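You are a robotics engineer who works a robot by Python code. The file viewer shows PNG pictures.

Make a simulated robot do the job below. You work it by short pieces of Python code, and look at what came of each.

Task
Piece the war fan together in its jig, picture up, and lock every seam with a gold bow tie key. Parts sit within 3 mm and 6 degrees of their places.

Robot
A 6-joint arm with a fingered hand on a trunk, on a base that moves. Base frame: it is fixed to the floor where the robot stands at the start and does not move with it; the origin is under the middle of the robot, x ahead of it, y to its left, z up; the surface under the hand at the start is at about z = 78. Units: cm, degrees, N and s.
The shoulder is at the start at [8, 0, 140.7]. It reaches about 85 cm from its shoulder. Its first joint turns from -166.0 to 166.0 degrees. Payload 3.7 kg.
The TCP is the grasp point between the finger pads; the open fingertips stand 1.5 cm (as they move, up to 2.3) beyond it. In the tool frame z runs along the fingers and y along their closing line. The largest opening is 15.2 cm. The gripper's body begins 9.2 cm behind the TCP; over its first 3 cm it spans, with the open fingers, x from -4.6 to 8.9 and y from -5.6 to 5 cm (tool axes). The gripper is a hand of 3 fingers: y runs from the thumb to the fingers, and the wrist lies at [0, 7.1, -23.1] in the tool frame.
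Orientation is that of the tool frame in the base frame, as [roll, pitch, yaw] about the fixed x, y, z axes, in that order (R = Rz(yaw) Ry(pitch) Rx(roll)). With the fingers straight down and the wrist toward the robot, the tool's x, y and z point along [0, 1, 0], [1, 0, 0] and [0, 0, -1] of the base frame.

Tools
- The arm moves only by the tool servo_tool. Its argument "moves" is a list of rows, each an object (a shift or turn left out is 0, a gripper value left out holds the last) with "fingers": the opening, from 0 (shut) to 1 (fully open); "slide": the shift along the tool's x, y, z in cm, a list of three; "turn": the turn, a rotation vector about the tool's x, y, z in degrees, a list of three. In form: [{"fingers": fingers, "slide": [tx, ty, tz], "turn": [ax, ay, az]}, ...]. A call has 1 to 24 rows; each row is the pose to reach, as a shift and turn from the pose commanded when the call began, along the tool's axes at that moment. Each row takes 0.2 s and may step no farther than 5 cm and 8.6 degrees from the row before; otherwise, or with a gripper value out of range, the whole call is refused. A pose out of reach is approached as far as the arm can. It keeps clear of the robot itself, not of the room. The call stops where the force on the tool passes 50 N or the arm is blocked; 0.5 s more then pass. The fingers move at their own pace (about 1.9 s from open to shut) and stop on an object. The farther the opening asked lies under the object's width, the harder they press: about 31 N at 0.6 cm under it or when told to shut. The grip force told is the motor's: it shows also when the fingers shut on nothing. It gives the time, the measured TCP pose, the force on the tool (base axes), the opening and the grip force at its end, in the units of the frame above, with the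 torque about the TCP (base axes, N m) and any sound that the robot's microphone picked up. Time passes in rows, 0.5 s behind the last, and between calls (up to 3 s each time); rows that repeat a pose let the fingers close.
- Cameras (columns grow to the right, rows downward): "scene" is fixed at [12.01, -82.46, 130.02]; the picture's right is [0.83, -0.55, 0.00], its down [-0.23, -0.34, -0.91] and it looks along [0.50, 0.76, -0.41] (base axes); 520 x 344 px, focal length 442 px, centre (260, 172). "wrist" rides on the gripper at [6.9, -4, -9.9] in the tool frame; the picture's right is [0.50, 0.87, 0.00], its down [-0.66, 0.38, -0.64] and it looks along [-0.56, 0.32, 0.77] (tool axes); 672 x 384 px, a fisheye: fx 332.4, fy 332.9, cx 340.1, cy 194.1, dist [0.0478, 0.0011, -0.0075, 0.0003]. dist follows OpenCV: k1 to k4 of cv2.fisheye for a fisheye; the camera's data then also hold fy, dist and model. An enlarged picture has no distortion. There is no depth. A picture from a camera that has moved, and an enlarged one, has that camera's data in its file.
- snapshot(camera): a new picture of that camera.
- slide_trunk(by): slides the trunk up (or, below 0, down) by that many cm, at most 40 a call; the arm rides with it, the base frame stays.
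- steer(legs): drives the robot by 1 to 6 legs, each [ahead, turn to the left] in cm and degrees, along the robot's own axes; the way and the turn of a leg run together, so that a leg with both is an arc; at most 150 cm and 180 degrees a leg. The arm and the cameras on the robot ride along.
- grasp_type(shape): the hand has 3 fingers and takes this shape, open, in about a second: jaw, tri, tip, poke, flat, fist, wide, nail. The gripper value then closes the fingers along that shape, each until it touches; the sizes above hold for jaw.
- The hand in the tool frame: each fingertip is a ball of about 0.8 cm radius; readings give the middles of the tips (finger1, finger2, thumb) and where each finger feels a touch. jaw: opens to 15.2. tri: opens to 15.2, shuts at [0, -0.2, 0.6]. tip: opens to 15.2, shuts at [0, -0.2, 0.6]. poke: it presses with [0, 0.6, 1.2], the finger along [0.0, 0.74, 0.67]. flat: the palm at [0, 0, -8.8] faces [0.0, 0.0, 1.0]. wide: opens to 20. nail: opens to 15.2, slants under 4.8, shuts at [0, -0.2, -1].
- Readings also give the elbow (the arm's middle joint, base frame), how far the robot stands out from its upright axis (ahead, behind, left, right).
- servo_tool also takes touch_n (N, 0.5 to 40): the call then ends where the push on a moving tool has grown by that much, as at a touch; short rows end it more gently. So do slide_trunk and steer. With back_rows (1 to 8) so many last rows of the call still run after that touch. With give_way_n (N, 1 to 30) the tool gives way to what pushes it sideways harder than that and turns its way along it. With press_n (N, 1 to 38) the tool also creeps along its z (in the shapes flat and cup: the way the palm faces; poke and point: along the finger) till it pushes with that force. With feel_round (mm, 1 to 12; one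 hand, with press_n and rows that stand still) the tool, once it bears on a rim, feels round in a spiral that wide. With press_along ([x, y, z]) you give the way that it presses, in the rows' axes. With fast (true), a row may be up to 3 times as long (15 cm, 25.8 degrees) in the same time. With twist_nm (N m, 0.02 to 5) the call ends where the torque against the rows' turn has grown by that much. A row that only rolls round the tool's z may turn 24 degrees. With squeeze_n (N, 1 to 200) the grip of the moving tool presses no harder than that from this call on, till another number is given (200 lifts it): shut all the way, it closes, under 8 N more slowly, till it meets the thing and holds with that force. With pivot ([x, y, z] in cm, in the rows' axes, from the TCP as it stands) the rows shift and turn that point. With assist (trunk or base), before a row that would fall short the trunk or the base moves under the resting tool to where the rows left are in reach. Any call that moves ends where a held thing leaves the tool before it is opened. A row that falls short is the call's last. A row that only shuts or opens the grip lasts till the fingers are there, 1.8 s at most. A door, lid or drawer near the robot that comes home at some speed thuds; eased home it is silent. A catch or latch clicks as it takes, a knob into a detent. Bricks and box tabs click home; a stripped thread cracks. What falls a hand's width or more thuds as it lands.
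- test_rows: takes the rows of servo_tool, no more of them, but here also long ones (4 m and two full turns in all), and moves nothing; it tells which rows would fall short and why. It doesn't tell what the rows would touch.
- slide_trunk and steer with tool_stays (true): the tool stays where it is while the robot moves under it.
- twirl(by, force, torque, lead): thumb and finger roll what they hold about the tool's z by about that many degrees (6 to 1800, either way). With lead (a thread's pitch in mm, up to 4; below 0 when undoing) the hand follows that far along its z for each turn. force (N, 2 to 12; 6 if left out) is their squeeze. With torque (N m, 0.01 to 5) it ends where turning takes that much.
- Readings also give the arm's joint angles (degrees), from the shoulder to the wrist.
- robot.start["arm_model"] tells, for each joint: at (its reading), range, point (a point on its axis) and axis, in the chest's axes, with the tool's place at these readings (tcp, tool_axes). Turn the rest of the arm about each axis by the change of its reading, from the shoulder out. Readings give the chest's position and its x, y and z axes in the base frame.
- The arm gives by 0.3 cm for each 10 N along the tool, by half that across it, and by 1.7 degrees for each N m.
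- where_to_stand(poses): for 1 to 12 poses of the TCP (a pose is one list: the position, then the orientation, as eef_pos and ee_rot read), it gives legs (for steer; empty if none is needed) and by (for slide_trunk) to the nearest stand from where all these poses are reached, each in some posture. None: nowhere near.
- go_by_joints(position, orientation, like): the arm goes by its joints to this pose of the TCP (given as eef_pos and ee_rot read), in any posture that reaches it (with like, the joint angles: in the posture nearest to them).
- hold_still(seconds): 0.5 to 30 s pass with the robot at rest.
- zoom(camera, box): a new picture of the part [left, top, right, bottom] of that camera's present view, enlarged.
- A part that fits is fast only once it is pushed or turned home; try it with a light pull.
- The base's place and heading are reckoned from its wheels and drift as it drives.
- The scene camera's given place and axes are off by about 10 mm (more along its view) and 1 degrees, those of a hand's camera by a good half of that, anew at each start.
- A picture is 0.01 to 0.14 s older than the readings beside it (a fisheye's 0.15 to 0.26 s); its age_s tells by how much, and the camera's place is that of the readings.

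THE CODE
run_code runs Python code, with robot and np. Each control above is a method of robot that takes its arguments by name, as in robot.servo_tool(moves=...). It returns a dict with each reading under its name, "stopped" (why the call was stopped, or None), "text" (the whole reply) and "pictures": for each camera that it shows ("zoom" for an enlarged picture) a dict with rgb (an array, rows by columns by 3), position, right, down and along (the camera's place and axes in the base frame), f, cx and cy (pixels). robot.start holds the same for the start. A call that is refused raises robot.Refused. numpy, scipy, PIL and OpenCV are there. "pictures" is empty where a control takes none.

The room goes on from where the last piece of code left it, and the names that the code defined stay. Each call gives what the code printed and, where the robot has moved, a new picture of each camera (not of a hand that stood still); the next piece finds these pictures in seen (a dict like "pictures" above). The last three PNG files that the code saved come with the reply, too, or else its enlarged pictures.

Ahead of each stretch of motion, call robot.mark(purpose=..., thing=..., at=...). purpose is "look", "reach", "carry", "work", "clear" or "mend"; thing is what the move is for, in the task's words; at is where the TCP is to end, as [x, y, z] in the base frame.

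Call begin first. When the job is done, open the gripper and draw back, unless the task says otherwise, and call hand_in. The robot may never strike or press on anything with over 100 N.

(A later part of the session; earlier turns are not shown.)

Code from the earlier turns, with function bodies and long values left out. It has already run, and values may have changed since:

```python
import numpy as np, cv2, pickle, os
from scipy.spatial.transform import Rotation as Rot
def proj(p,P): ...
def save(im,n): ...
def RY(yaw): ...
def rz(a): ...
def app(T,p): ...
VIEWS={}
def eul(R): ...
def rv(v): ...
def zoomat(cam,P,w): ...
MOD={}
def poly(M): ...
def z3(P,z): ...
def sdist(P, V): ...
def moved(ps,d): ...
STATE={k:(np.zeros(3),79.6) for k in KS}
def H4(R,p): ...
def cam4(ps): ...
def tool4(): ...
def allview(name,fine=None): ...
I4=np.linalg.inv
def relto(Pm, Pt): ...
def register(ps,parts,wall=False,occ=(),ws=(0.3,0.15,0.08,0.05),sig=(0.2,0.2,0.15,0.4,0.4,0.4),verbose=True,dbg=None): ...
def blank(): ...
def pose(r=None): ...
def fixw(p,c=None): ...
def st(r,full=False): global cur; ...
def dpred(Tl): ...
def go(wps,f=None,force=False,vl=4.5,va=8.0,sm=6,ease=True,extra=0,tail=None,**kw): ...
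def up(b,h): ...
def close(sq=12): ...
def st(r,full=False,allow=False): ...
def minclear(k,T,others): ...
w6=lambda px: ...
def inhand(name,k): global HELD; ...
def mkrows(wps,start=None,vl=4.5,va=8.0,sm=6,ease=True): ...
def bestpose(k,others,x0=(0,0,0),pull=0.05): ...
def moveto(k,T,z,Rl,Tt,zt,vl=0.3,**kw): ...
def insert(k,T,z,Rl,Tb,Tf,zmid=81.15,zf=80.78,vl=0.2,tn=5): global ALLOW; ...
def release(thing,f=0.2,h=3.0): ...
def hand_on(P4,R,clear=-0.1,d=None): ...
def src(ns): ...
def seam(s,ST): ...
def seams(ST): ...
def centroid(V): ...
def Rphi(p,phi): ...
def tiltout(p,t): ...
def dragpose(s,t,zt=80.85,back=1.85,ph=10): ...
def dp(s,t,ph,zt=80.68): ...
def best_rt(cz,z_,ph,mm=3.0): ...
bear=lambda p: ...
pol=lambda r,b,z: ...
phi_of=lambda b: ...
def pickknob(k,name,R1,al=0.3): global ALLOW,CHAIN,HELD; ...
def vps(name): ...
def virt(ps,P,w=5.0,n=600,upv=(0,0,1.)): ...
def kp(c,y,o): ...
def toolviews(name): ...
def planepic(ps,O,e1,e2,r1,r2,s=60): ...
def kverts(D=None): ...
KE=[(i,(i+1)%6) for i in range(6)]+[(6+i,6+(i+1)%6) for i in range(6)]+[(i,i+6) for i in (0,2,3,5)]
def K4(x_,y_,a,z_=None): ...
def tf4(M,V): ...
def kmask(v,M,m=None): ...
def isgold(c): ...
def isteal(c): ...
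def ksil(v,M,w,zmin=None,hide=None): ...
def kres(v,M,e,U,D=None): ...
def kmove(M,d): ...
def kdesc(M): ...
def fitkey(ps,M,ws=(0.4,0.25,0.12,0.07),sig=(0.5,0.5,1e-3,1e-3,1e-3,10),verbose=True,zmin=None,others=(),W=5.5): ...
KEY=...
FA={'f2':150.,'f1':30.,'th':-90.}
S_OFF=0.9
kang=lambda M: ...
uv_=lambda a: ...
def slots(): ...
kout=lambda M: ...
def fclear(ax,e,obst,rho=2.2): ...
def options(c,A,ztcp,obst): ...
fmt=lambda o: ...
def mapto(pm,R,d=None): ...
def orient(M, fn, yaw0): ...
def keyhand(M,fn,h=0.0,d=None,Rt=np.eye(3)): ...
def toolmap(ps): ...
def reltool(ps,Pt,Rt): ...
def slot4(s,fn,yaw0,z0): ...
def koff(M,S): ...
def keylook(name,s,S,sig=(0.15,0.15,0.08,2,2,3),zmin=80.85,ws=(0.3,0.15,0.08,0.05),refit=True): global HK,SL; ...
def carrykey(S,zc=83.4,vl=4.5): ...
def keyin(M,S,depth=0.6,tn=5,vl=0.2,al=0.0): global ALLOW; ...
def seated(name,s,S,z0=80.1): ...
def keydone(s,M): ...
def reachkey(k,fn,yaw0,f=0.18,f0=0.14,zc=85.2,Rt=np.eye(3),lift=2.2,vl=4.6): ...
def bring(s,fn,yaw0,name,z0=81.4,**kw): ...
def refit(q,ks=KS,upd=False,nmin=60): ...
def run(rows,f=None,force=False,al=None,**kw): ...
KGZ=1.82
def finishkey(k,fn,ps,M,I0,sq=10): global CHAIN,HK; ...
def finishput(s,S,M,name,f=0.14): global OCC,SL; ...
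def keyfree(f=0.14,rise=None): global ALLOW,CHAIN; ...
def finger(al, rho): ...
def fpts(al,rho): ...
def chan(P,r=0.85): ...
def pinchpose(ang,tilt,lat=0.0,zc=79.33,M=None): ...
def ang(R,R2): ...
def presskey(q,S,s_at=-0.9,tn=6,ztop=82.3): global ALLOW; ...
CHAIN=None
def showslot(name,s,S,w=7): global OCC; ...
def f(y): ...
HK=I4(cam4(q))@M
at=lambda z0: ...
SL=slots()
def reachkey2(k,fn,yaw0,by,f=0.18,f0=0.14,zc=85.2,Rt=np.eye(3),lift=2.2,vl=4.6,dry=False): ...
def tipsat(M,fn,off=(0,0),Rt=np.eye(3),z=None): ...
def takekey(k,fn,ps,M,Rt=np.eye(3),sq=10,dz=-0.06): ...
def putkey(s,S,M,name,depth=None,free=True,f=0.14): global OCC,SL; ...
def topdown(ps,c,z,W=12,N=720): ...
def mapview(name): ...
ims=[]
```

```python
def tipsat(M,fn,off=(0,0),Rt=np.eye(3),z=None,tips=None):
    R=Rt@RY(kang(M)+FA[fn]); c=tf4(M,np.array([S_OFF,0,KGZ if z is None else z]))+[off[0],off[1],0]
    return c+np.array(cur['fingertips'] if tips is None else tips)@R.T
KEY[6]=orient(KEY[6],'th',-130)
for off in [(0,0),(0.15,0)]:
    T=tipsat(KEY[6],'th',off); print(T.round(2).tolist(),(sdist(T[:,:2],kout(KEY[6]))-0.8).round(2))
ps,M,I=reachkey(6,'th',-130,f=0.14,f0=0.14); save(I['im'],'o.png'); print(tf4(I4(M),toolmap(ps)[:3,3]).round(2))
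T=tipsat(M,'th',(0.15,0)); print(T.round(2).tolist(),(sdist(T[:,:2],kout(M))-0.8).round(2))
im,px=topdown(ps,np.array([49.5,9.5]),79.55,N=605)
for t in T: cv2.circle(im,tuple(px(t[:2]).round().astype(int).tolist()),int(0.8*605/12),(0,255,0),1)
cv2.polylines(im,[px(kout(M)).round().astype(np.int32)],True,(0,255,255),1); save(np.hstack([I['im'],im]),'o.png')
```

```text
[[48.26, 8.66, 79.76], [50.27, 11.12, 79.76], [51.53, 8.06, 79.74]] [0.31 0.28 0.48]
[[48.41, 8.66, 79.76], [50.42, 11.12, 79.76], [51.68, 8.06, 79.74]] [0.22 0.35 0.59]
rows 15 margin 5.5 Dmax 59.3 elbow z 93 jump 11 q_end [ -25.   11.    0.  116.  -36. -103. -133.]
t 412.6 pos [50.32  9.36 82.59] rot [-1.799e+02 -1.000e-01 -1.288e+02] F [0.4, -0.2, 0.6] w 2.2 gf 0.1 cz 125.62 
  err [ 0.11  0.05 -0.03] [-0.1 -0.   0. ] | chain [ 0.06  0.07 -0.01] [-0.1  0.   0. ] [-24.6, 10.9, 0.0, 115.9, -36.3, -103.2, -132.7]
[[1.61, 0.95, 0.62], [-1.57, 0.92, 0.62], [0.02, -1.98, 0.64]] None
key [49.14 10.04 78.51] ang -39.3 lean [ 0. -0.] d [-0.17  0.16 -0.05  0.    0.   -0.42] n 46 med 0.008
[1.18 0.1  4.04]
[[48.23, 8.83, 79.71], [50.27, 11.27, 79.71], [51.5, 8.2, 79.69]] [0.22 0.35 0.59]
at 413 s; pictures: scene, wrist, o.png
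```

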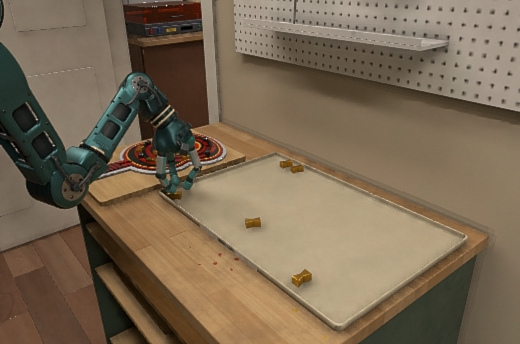

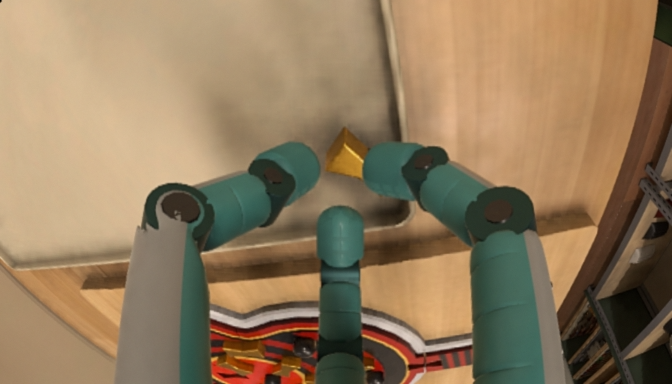

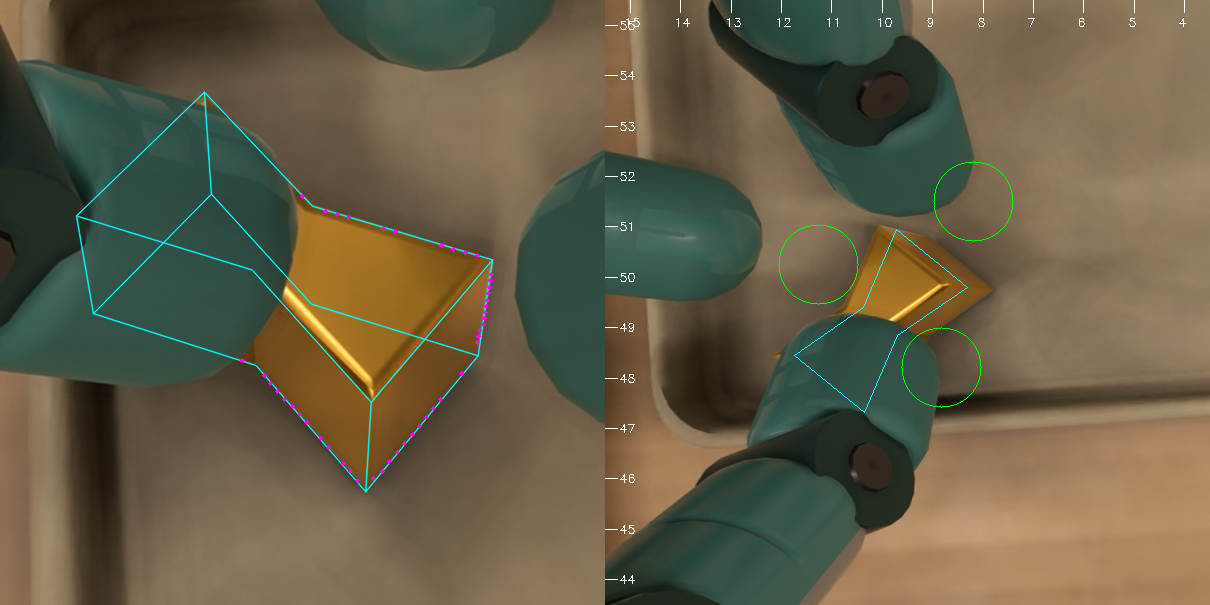

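```python
def takekey(k,fn,ps,M,Rt=np.eye(3),sq=10,dz=-0.06,off=(0,0)):
    b=reltool(ps,tf4(M,np.array([S_OFF,0,KGZ+dz]))+[off[0],off[1],0],Rt@RY(kang(M)+FA[fn]))
    r=go([up(b,1.0),b],vl=0.7,sm=0,extra=1,al=0.3); print(r['fingertips'],r.get('touch')); assert r['wrist_force'][2]<3
    ps=moved(allview('k%db'%k,[200,0,480,280]),dpred(tool4())); M,I0=fitkey(ps,M,sig=(0.3,0.3,0.12,1e-3,1e-3,5),others=[KEY[j] for j in KEY if j!=k])
    return finishkey(k,fn,ps,M,I0,sq)
M,im=takekey(6,'th',ps,M,off=(0.15,0)); save(im,'o.png')
```

```text
rows 6 margin 12.3 Dmax 39.8 elbow z 92 jump 1 q_end [ -25.    9.    0.  113.  -36. -100. -129.]
t 414.2 pos [50.11  9.43 80.42] rot [-1.798e+02 -1.000e-01 -1.293e+02] F [2.1, -0.1, 3.0] w 2.16 gf 0.1 cz 125.62 
  err [-0.09 -0.02  0.11] [-0.2 -0.1  0.1] | chain [-0.05  0.02  0.11] [-0.3 -0.1  0.1] [-25.0, 9.1, 0.0, 113.1, -36.2, -99.9, -129.4]
[[1.45, 0.92, 0.53], [-1.57, 0.92, 0.62], [0.02, -1.98, 0.64]] [[2.17, 1.44, 0.74], None, None]
Traceback (most recent call last):
  File "code238", line 6, in <module>
    M,im=takekey(6,'th',ps,M,off=(0.15,0)); save(im,'o.png')
         ~~~~~~~^^^^^^^^^^^^^^^^^^^^^^^^^^
  File "code238", line 3, in takekey
    r=go([up(b,1.0),b],vl=0.7,sm=0,extra=1,al=0.3); print(r['fingertips'],r.get('touch')); assert r['wrist_force'][2]<3
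                                                                                                  ^^^^^^^^^^^^^^^^^^^^^
AssertionError
at 414 s; pictures: scene, wrist
```

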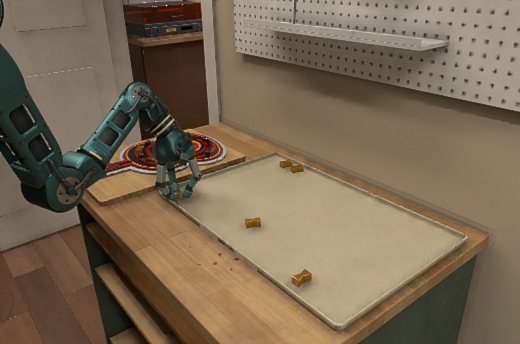

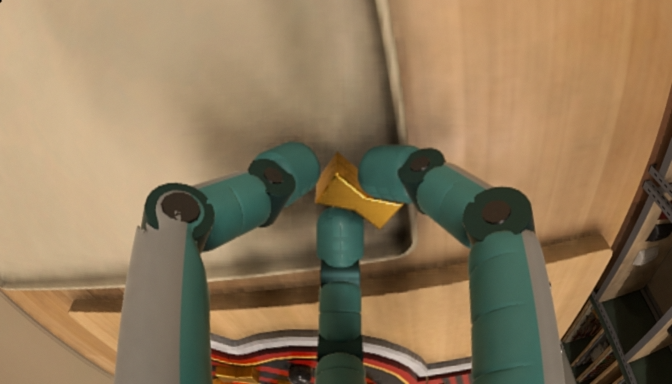

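```python
ps=moved(allview('k6b',[200,0,480,280]),dpred(tool4())); M,I0=fitkey(ps,M,sig=(0.3,0.3,0.12,1e-3,1e-3,5),others=[KEY[j] for j in KEY if j!=6])
h=tf4(I4(M),toolmap(ps)[:3,3]); print(h.round(2)); save(I0['im'],'o.png')
if 1.78<h[2]<1.9 and abs(h[1])<0.3:
    M,im=finishkey(6,'th',ps,M,I0,10); save(im,'o.png')
```

```text
key [49.23 10.   78.61] ang -38.7 lean [ 0. -0.] d [ 0.1  -0.04  0.1  -0.    0.    0.56] n 62 med 0.004
[ 0.87 -0.02  1.76]
at 414 s; pictures: o.png
```

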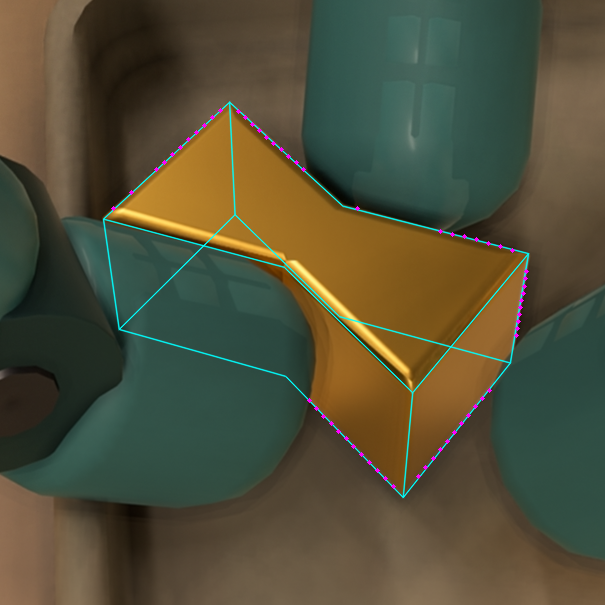

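```python
def finishkey(k,fn,ps,M,I0,sq=10,dz=None):
    global HK,CHAIN
    oth=[KEY[j] for j in KEY if j!=k]; h=tf4(I4(M),toolmap(ps)[:3,3]); print('hand in key',h.round(2)); assert 1.5<h[2]<2.35 and abs(h[1])<0.45 and abs(h[0]-S_OFF)<0.45
    dz=h[2]-KGZ if dz is None else dz
    if abs(dz)>0.08:
        mv=[{'slide':[0,0,float(dz)]}]+[{'slide':[0,0,float(dz)],'fingers':0}]*3; r=st(robot.servo_tool(moves=mv,squeeze_n=sq))
        if CHAIN is not None: CHAIN=(CHAIN[0]+CHAIN[1]@[0,0,dz],CHAIN[1])
        print(r['fingertips'],r.get('touch'))
    else: r=close(sq)
    ps=moved(allview('k%dc'%k,[200,0,480,280]),dpred(tool4())); M,I=fitkey(ps,M,ws=(0.3,0.15,0.07),sig=(0.3,0.3,0.06,1,1,5),others=oth)
    HK=I4(cam4(ps))@M; h=tf4(I4(M),toolmap(ps)[:3,3]); print('hand in key',h.round(2),'contacts at',[round(h[2]-t[2],2) for t in r['touch'] if t is not None]); KEY.pop(k)
    assert r['grip_force']>5 and all(t is not None for t in r['touch']) and h[2]<1.96
    return M,np.hstack([I0['im'],I['im']])
M,im=finishkey(6,'th',ps,M,I0,10,dz=-0.13); save(im,'o.png')
```

```text
hand in key [ 0.87 -0.02  1.76]
t 415.7 pos [50.07  9.42 80.54] rot [-1.798e+02 -1.000e-01 -1.292e+02] F [-0.16, -0.14, 0.61] w 1.08 gf 9.9 cz 125.62 
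[[1.14, 0.57, 0.53], [-1.18, 0.71, 0.55], [0.01, -1.2, 0.49]] [[0.57, 0.54, 0.68], [-0.64, 0.56, 0.59], [0.03, -0.64, 0.58]]
key [49.19 10.27 78.64] ang -38.5 lean [ 0.2 -0.6] d [-0.04  0.26  0.04  0.56  0.23  0.21] n 34 med 0.011
hand in key [ 1.03 -0.23  1.86] contacts at [np.float64(1.18), np.float64(1.27), np.float64(1.28)]
at 416 s; pictures: scene, wrist, o.png
```

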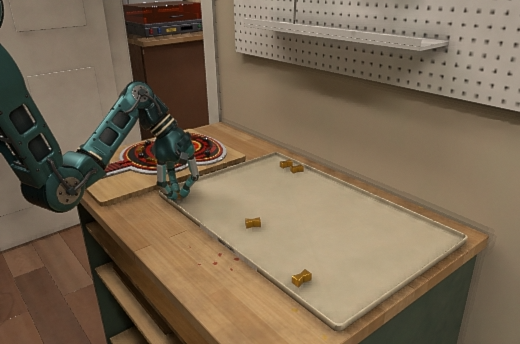

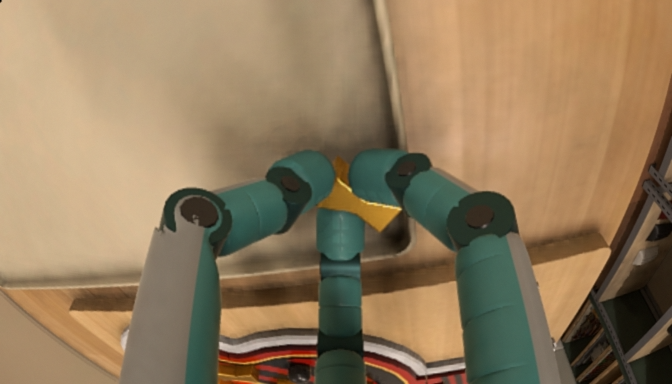

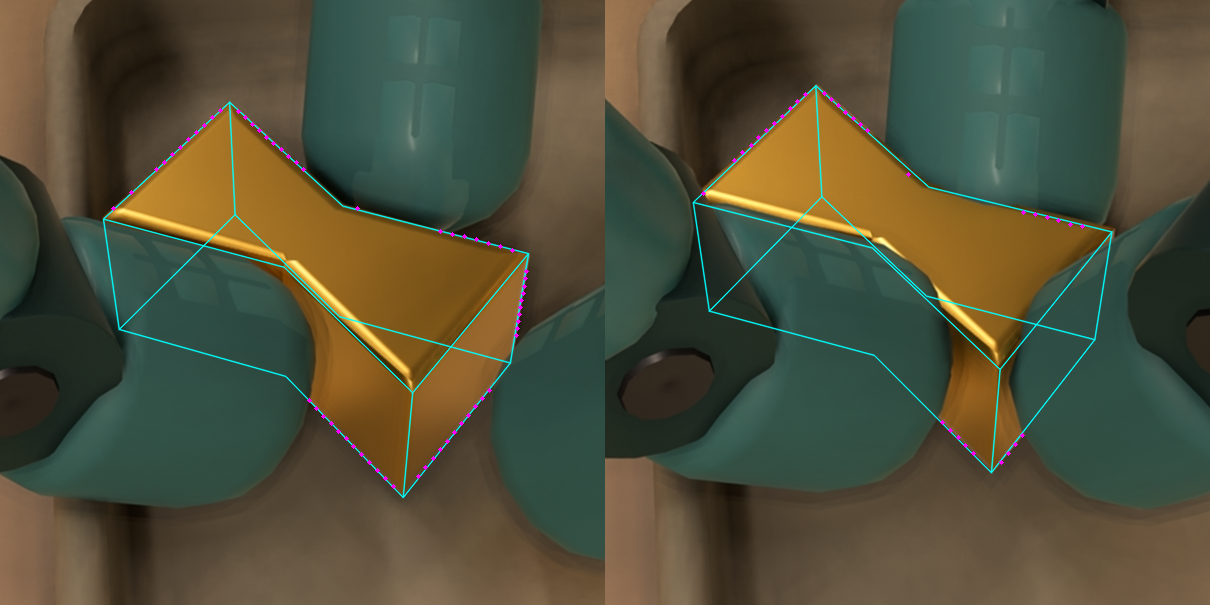

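```python
S,M,im=bring('EH','th',-87,'EHd',vl=3.6); OCC=[(kout(M),M[2,3]+1.6)]; q,M,im=keylook('EHd','EH',S); refit(q,'EH'); save(im,'o.png')
```

```text
rows 14 margin 8.7 Dmax 45.3 elbow z 93 jump 4 q_end [ -53.   23.    0.   98.  -31.  -93. -139.]
t 419.0 pos [46.55 33.39 83.57] rot [-1.791e+02 -1.000e-01 -8.750e+01] F [0.3, -0.5, 0.3] w 1.03 gf 9.9 cz 125.62 
  err [0.01 0.2  0.31] [ 0.4 -0.2 -0. ] | chain [-0.06  0.21  0.3 ] [ 0.2 -0.3  0.1] [-53.6, 23.6, 0.0, 98.1, -30.7, -92.8, -138.5]
[[1.14, 0.57, 0.53], [-1.18, 0.71, 0.55], [0.02, -1.24, 0.57]] [[0.54, 0.52, 0.61], [-0.51, 0.47, 0.63], [0.02, -0.6, 0.58]]
key [45.35 33.62 81.52] ang 3.7 lean [ 0.5 -1. ] d [ 0.03 -0.   -0.    0.55  0.85 -0.06] n 25 med 0.006
reg [-0.04 -0.09 -0.18  0.07 -0.1   0.61] along -0.06 across 0.09 bottom over top 0.55 turn 0.5 lean [ 0.5 -1. ] | hand in key [ 0.99 -0.21  1.88]
key [45.35 33.62 81.51] ang 3.9 lean [ 1.  -1.3] d [ 0.    0.   -0.01  0.23  0.38  0.17] n 25 med 0.005
reg [-0.02 -0.08 -0.15  0.12 -0.02  0.43] along -0.07 across 0.09 bottom over top 0.54 turn 0.7 lean [ 0.9 -1.3] | hand in key [ 0.98 -0.22  1.9 ]
E [-0.05  0.09  0.61] 125 | H [-0.01 -0.   -0.25] 41 |
at 419 s; pictures: scene, wrist, o.png
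```

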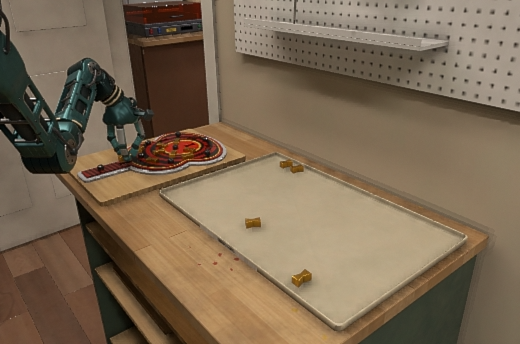

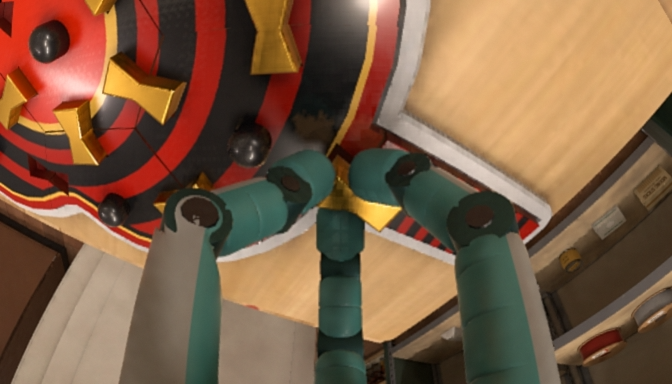

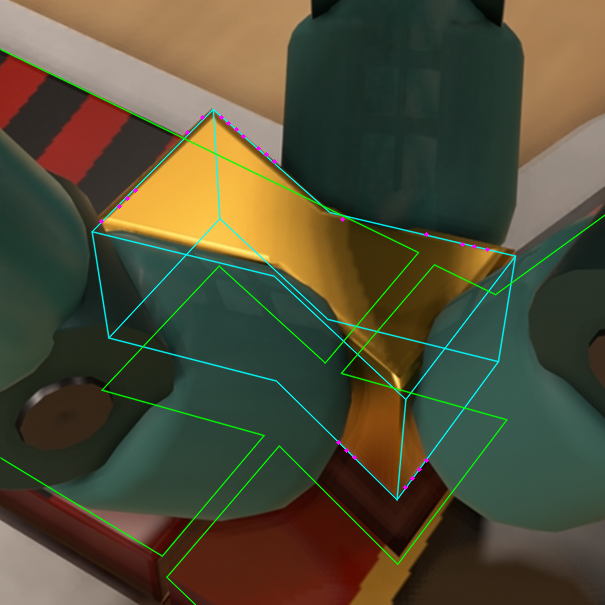

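```python
M,im=putkey('EH',S,M,'EH',depth=0.5); save(im,'o.png')
```

```text
rows 7 margin 22.3 Dmax 45.9 elbow z 96 jump 1 q_end [ -54.   23.    0.   96.  -33.  -91. -137.]
t 420.9 pos [46.57 33.19 82.73] rot [-178.7   -1.6  -88.1] F [0.3, -0.6, 0.5] w 1.04 gf 9.9 cz 125.62 stopped in row 7: the force on the tool changed by as much as was asked; the commanded pose now lies on the row's line, as far along as the tool got
  err [-0.   -0.14  0.18] [-0.2  0.5  0.1] | chain [-54.2, 23.5, 0.0, 96.1, -32.4, -92.0, -137.6]
[[1.14, 0.57, 0.53], [-1.18, 0.71, 0.55], [0.02, -1.24, 0.57]] [[0.44, 0.52, 0.57], [-0.64, 0.46, 0.61], [-0.06, -0.64, 0.58]] None
few edges 4
key [45.57 33.39 80.7 ] ang 2.9 lean [0.6 0.4] d [-0.   -0.   -0.    0.01 -0.04  0.11] n 4 med 0.007
reg [ 0.14 -0.05 -0.07 -0.11  0.18 -0.07] along 0.14 across -0.15 bottom over top -0.27 turn -0.2 lean [0.6 0.4] | hand in key [ 0.98 -0.21  1.9 ]
E [-0.03  0.13  0.71] 94 | H [ 0.   -0.01 -0.07] 47 | 
along 0.15 across -0.19 bottom over top -0.27 turn -0.6 lean [0.6 0.4]
NOT RELEASED
at 421 s; pictures: scene, wrist, o.png
```

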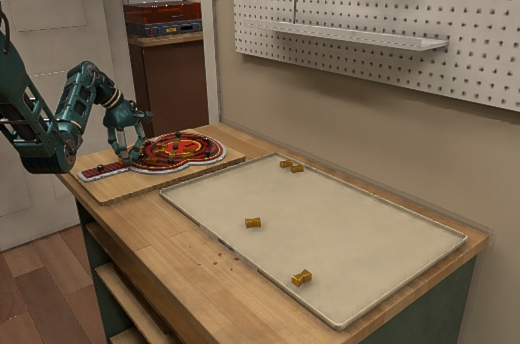

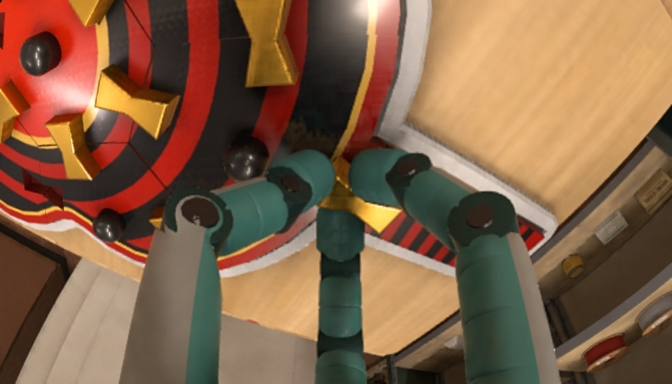

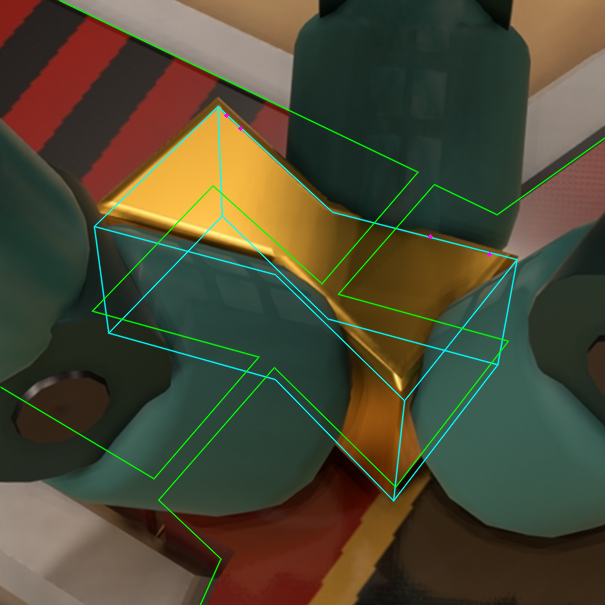

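```python
ps=mapview('EHe'); 
q,d=register(ps,list('ABCDEFGH'),wall=True,occ=[(kout(M),82.3)],verbose=True)
M2,I=fitkey(q,cam4(q)@HK,ws=(0.4,0.25,0.12,0.07),sig=(0.15,0.15,0.15,5,5,3),zmin=80.85); print(koff(M2,S))
def overlay(q,c,w,n=900,ks='ABCDEFGH',keys=()):
    v=virt(q,c,w,n); im=v['rgb'].copy()
    for k in ks: cv2.polylines(im,[((proj(v,z3(app(STATE[k][0],poly(MOD[k])),80.8))-0.5)*16).round().astype(np.int32)],True,(0,255,0),1,cv2.LINE_AA,4)
    for Mk in keys:
        uv=proj(v,tf4(Mk,kverts()))
        for i,j in KE: cv2.line(im,tuple(((uv[i]-0.5)*16).round().astype(int).tolist()),tuple(((uv[j]-0.5)*16).round().astype(int).tolist()),(0,255,255),1,cv2.LINE_AA,4)
    return v,im
v,im=overlay(q,np.array([45,33.5,80.8]),14,1100,'EH'); save(im,'o.png'); save(I['im'],'e.png')
zk=zoomat('scene',np.r_[SL['EH'][0],81.8],40); save(cv2.resize(zk['rgb'],None,fx=2,fy=2,interpolation=cv2.INTER_CUBIC),'s.png')
```

```text
reg [ 0.125 -0.081 -0.076 -0.015  0.159 -0.224] n [45, 53, 10, 10, 61, 39, 62, 34, 0, 200] med 0.008
key [45.54 33.35 80.71] ang 2.6 lean [1.3 1.3] d [-0.04 -0.01  0.02 -0.94  0.71 -0.18] n 11 med 0.006
along 0.11 across -0.19 bottom over top -0.26 turn -0.6 lean [1.4 1.2]
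at 421 s; pictures: o.png, e.png, s.png
```

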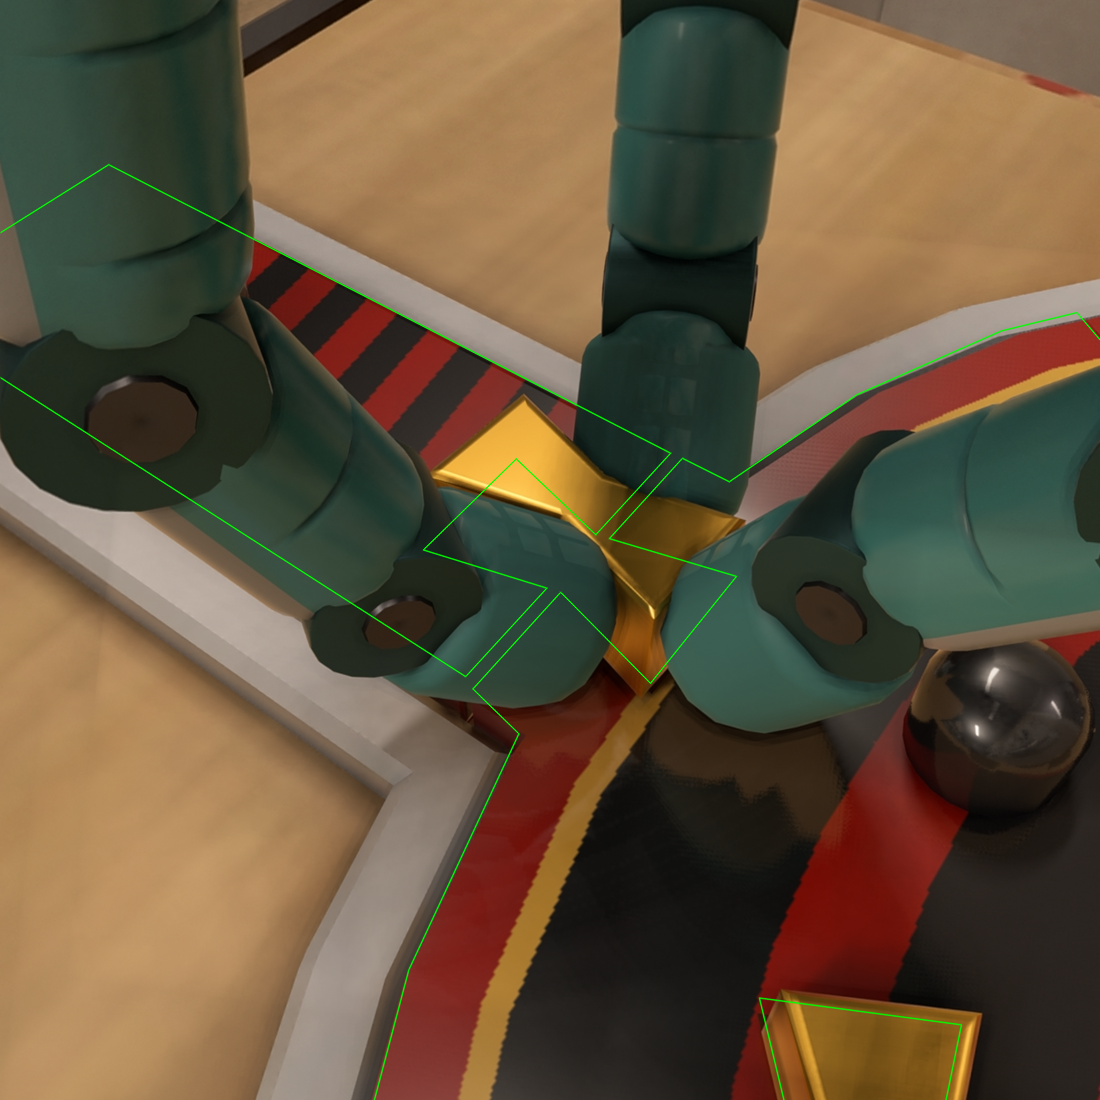

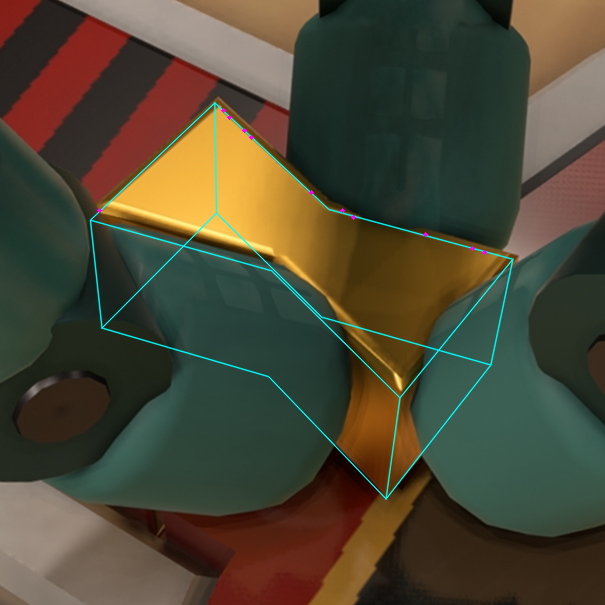

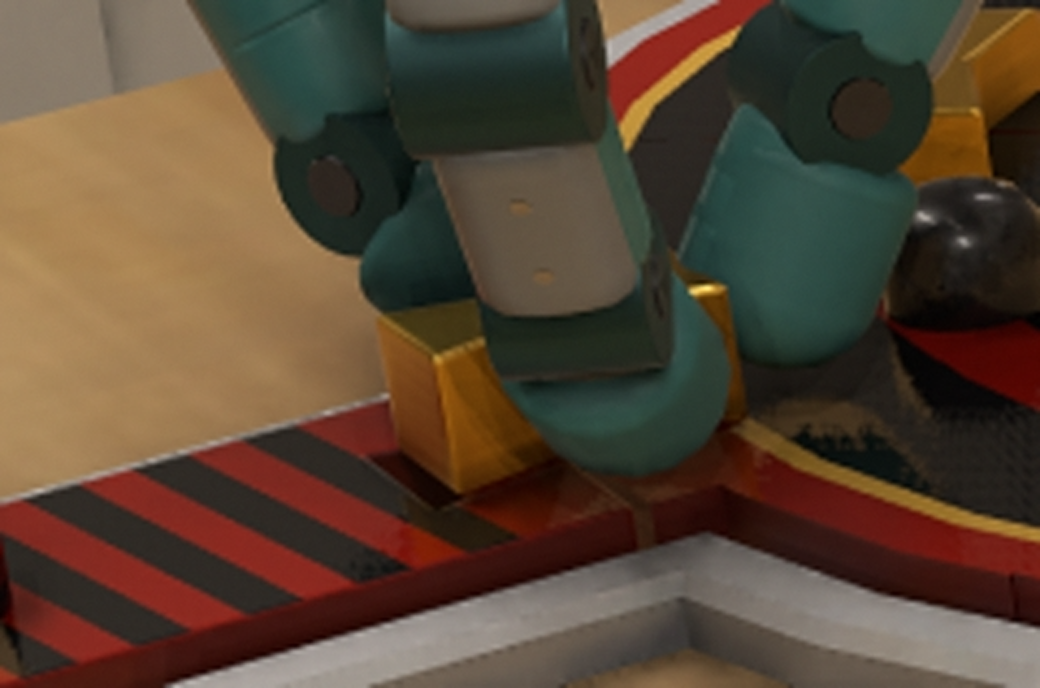

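```python
print(kverts().round(2))
M3,I=fitkey(q,kmove(M2,np.array([0,0.0,0.06,0,2.0,0])),ws=(0.15,0.1,0.06),sig=(0.15,0.15,0.15,3,3,3),zmin=80.85); print(koff(M3,S))
def sceneover(zk,Ms,ks,sc=3):
    im=cv2.resize(zk['rgb'],None,fx=sc,fy=sc,interpolation=cv2.INTER_CUBIC)
    for k in ks: cv2.polylines(im,[((proj(zk,z3(app(STATE[k][0],poly(MOD[k])),80.8))*sc-0.5)*16).round().astype(np.int32)],True,(0,255,0),1,cv2.LINE_AA,4)
    for Mk in Ms:
        uv=proj(zk,tf4(Mk,kverts()))*sc
        for i,j in KE: cv2.line(im,tuple(((uv[i]-0.5)*16).round().astype(int).tolist()),tuple(((uv[j]-0.5)*16).round().astype(int).tolist()),(0,255,255),1,cv2.LINE_AA,4)
    return im
save(sceneover(zk,[M3],'EH',2),'s.png'); save(I['im'],'e.png'); blank()
```

```text
[[-1.6  -0.9   0.  ]
 [ 0.   -0.44  0.  ]
 [ 1.6  -0.9   0.  ]
 [ 1.6   0.9   0.  ]
 [ 0.    0.44  0.  ]
 [-1.6   0.9   0.  ]
 [-1.6  -0.9   1.54]
 [ 0.   -0.44  1.54]
 [ 1.6  -0.9   1.54]
 [ 1.6   0.9   1.54]
 [ 0.    0.44  1.54]
 [-1.6   0.9   1.54]]
key [45.5  33.33 80.73] ang 2.8 lean [2.2 1.5] d [-0.02 -0.02 -0.04 -0.21 -1.12  0.17] n 10 med 0.008
along 0.06 across -0.21 bottom over top -0.24 turn -0.4 lean [2.3 1.4]
at 421 s; pictures: s.png, e.png, o.png
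```

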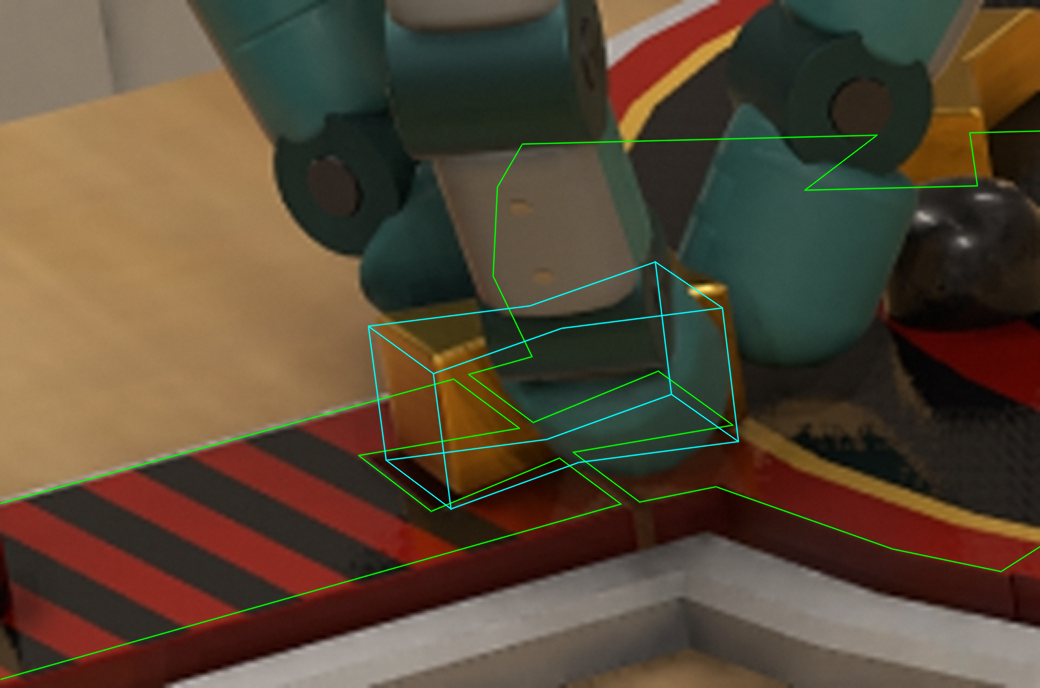

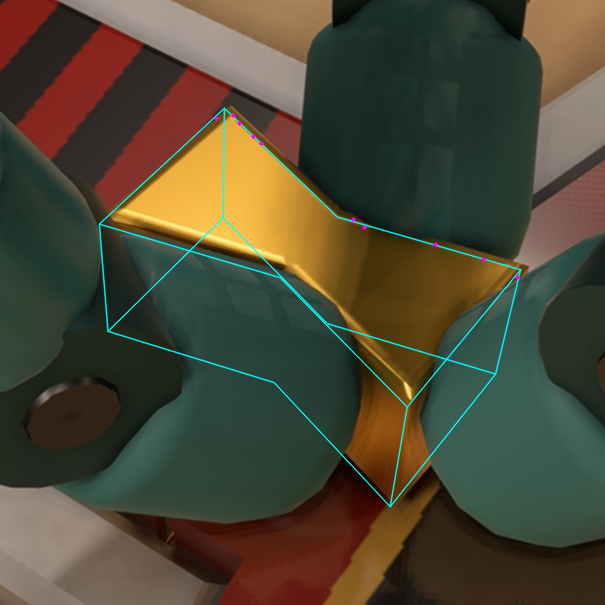

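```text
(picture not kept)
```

```python
c,A=SL['EH'][:2]; S=H4(rz(kang(S)+(A-kang(S)+90)%180-90),np.r_[c,81.4])
Rk=rv([0,-0.5,0])@M3[:3,:3]; Me=H4(Rk,np.r_[S[:2,3]+[0.05,-0.33],80.95]); T0e=tool4(); HKe=I4(T0e)@Me
tg=relto(Me,H4(S[:3,:3],np.r_[S[:2,3],81.17])); a=pose(); print(tg[0]-a[0],eul(tg[1]))
robot.mark(purpose='mend',thing='gold bow tie key',at=tg[0].round(1).tolist())
rows=[(a[0]+[0,0.03,0.15],a[1]),(0.5*(a[0]+tg[0])+[0,0,0.1],rv(0.5*np.degrees(Rot.from_matrix(tg[1]@a[1].T).as_rotvec()))@a[1]),tg,tg]
r=run(rows,al=0.5); print(r['fingertips'],r.get('touch'))
Me=tool4()@HKe; print(koff(Me,S))
zk=zoomat('scene',np.r_[SL['EH'][0],81.8],40); save(sceneover(zk,[Me],'EH',2),'s.png')
ps=moved(allview('EHg',[200,0,480,280]),dpred(tool4())); q,d=register(ps,list('ABCDEFGH'),wall=True,occ=[(kout(Me),82.7)],verbose=True)
v,im=overlay(q,Me[:3,3]+[0,0,0.5],6,800,'EH',[Me]); save(im,'o.png')
```

```text
[-0.1023921   0.29641239  0.25042471] [-176.92, -0.182, -87.397]
rows 4 margin 22.8 Dmax 45.9 elbow z 95 jump 1 q_end [ -55.   22.    0.   98.  -33.  -91. -137.]
t 422.2 pos [46.53 33.61 82.92] rot [-1.771e+02  1.000e-01 -8.720e+01] F [-0.6, -1.1, 0.5] w 1.16 gf 9.8 cz 125.62 
  err [ 0.05  0.12 -0.07] [0.3 0.2 0.2] | chain [ 0.05  0.12 -0.07] [0.3 0.2 0.2] [-54.6, 22.3, 0.0, 98.1, -32.3, -90.4, -137.2]
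[[1.14, 0.57, 0.53], [-1.22, 0.72, 0.41], [0.05, -1.15, 0.48]] [[0.55, 0.55, 0.54], [-0.67, 0.56, 0.51], [-0.07, -0.61, 0.52]]
along 0.06 across 0.12 bottom over top 0.14 turn 0.2 lean [ 0.2 -0.3]
reg [ 0.097 -0.15  -0.057 -0.055  0.088 -0.276] n [46, 51, 23, 7, 70, 38, 70, 22, 0, 209] med 0.008
at 422 s; pictures: scene, wrist, s.png, o.png
```

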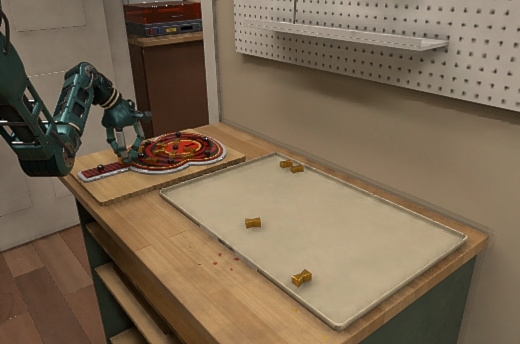

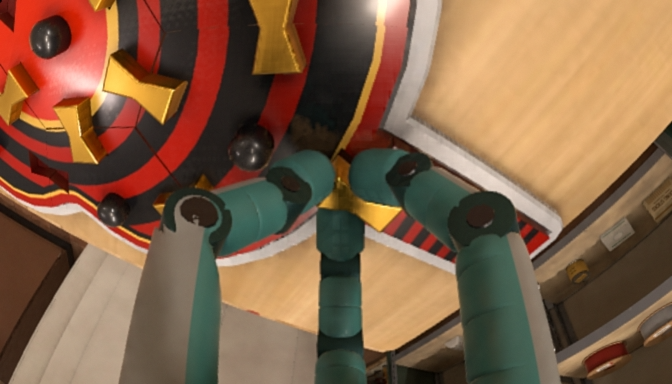

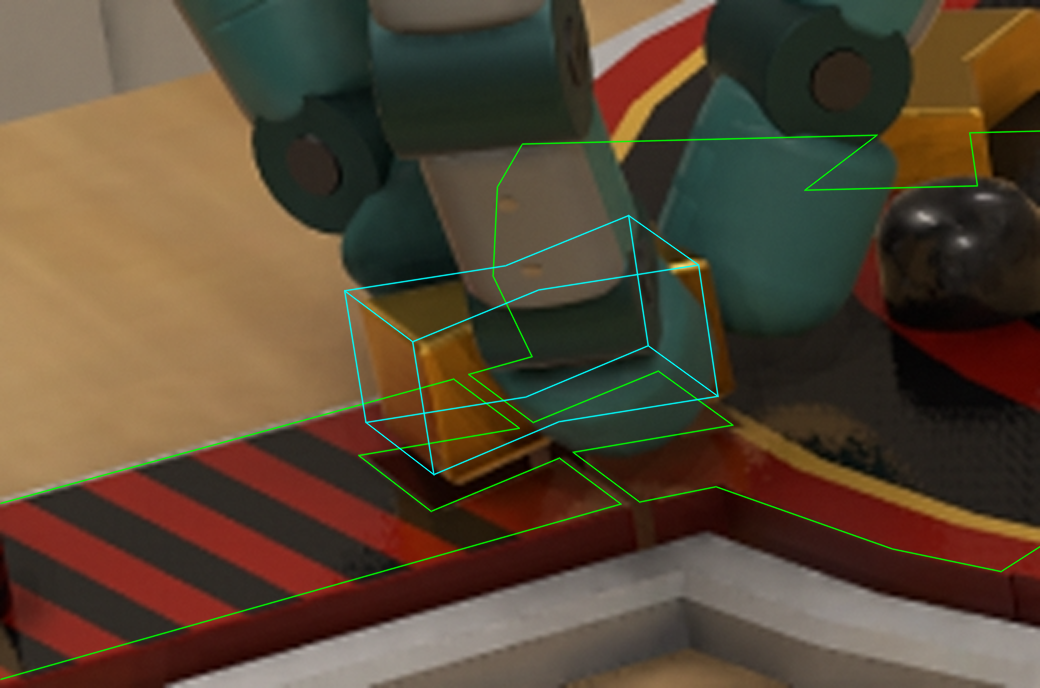

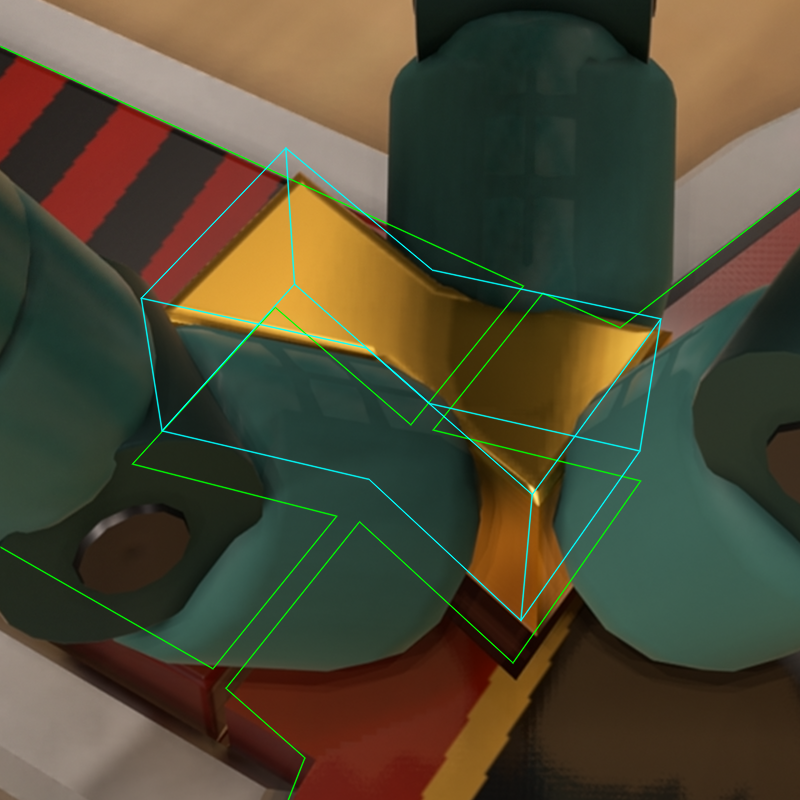

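```python
Me=H4(rv([0,-1.0,0])@Me[:3,:3],Me[:3,3]+[0.05,-0.02,0]); HKe=I4(tool4())@Me
robot.mark(purpose='work',thing='gold bow tie key',at=(pose()[0]-[0,0,0.65]).round(1).tolist())
r=keyin(Me,S,0.5,tn=4,vl=0.15,al=0.3)
Me=tool4()@HKe; print(koff(Me,S))
zk=zoomat('scene',np.r_[SL['EH'][0],81.8],40); save(sceneover(zk,[Me],'EH',2),'s.png')
ps=moved(allview('EHh',[200,0,480,280]),dpred(tool4())); q,d=register(ps,list('ABCDEFGH'),wall=True,occ=[(kout(Me),82.2)],verbose=True)
v,im=overlay(q,Me[:3,3]+[0,0,0.5],6,800,'EH',[Me]); save(im,'o.png')
```

```text
rows 6 margin 24.0 Dmax 45.6 elbow z 95 jump 0 q_end [ -54.   22.    0.   97.  -32.  -90. -137.]
t 423.9 pos [46.55 33.39 82.39] rot [-177.5   -0.4  -87.4] F [-0.6, 1.2, 1.7] w 1.16 gf 10.0 cz 125.62 
  err [ 0.1  -0.12  0.12] [-0.2 -0.5  0. ] | chain [ 0.13 -0.03  0.07] [-0.  -0.3  0.1] [-54.4, 22.2, 0.0, 97.1, -32.3, -90.0, -137.0]
[[1.14, 0.57, 0.53], [-1.22, 0.72, 0.41], [0.05, -1.15, 0.48]] [[0.65, 0.59, 0.8], [-0.58, 0.52, 0.44], [-0.01, -0.59, 0.52]] None
along 0.10 across -0.13 bottom over top -0.39 turn 0.0 lean [-0.5  0.3]
reg [ 0.059 -0.034 -0.008  0.045  0.031 -0.115] n [41, 55, 13, 6, 60, 39, 72, 31, 0, 195] med 0.006
at 424 s; pictures: scene, wrist, s.png, o.png
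```

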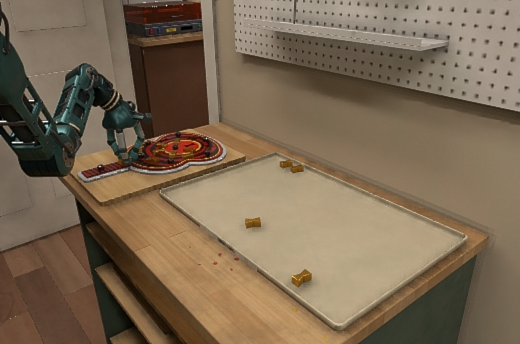

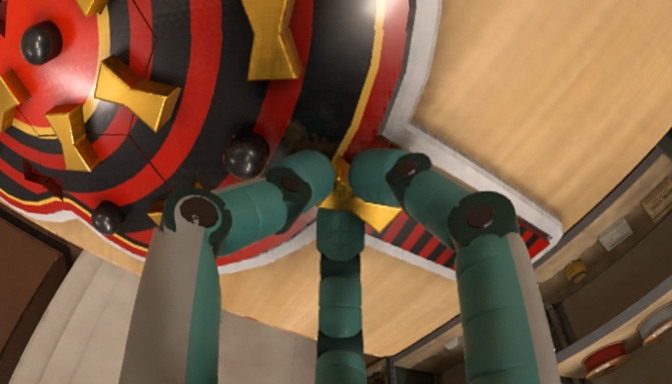

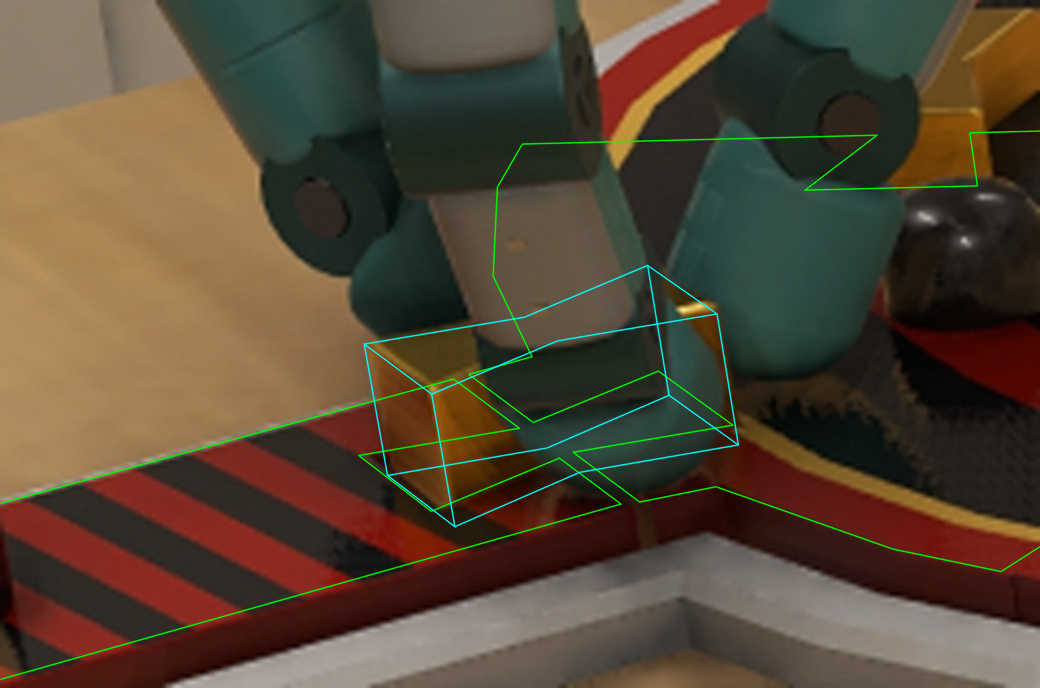

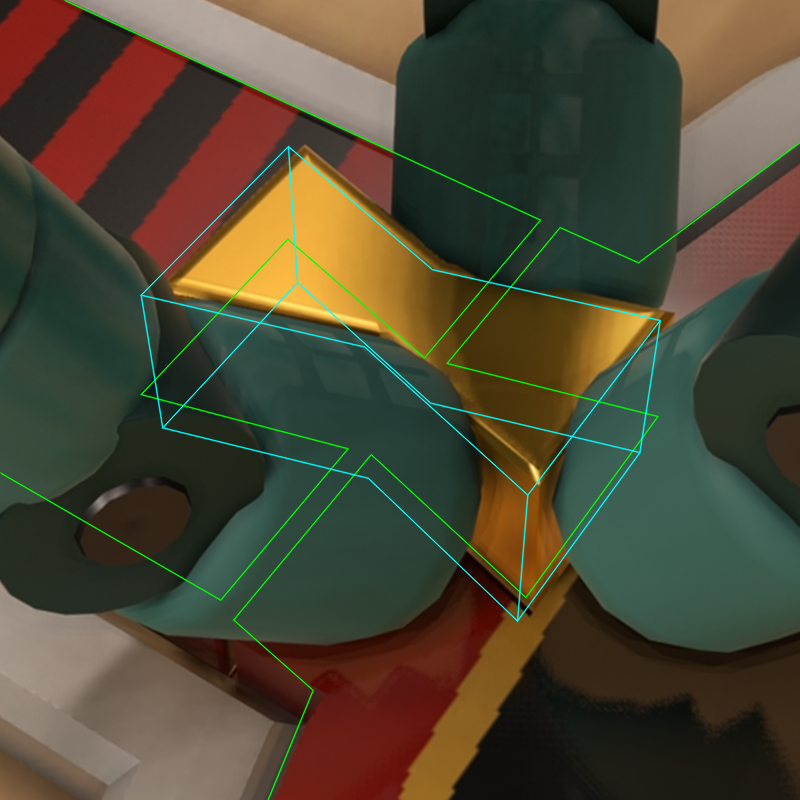

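```python
keyfree(0.14,rise=0.15); q,M,im2=seated('EHf','EH',S); save(im2,'o.png')
zk=zoomat('scene',np.r_[SL['EH'][0],81.8],40); save(sceneover(zk,[H4(S[:3,:3],np.r_[S[:2,3],80.1])],'EH',2),'s.png')
```

```text
t 425.3 pos [46.55 33.46 82.39] rot [-177.4   -0.3  -87.2] F [0.4, 0.4, 1.9] w 2.16 gf 0.2 cz 125.62 
rise 0.15 [[1.51, 0.88, 0.43], [-1.64, 0.93, 0.53], [0.0, -1.69, 0.61]] [[1.14, 1.18, 1.49], [-1.19, 1.18, 1.46], None]
key [45.41 33.56 80.03] ang 3.8 lean [-0.1  0.1] d [-0.01 -0.01 -0.07 -0.07 -0.11  0.25] n 15 med 0.003
along -0.00 across -0.01 bottom over top -0.94 turn 0.3 lean [-0.1  0.1]
at 425 s; pictures: scene, wrist, o.png, s.png
```

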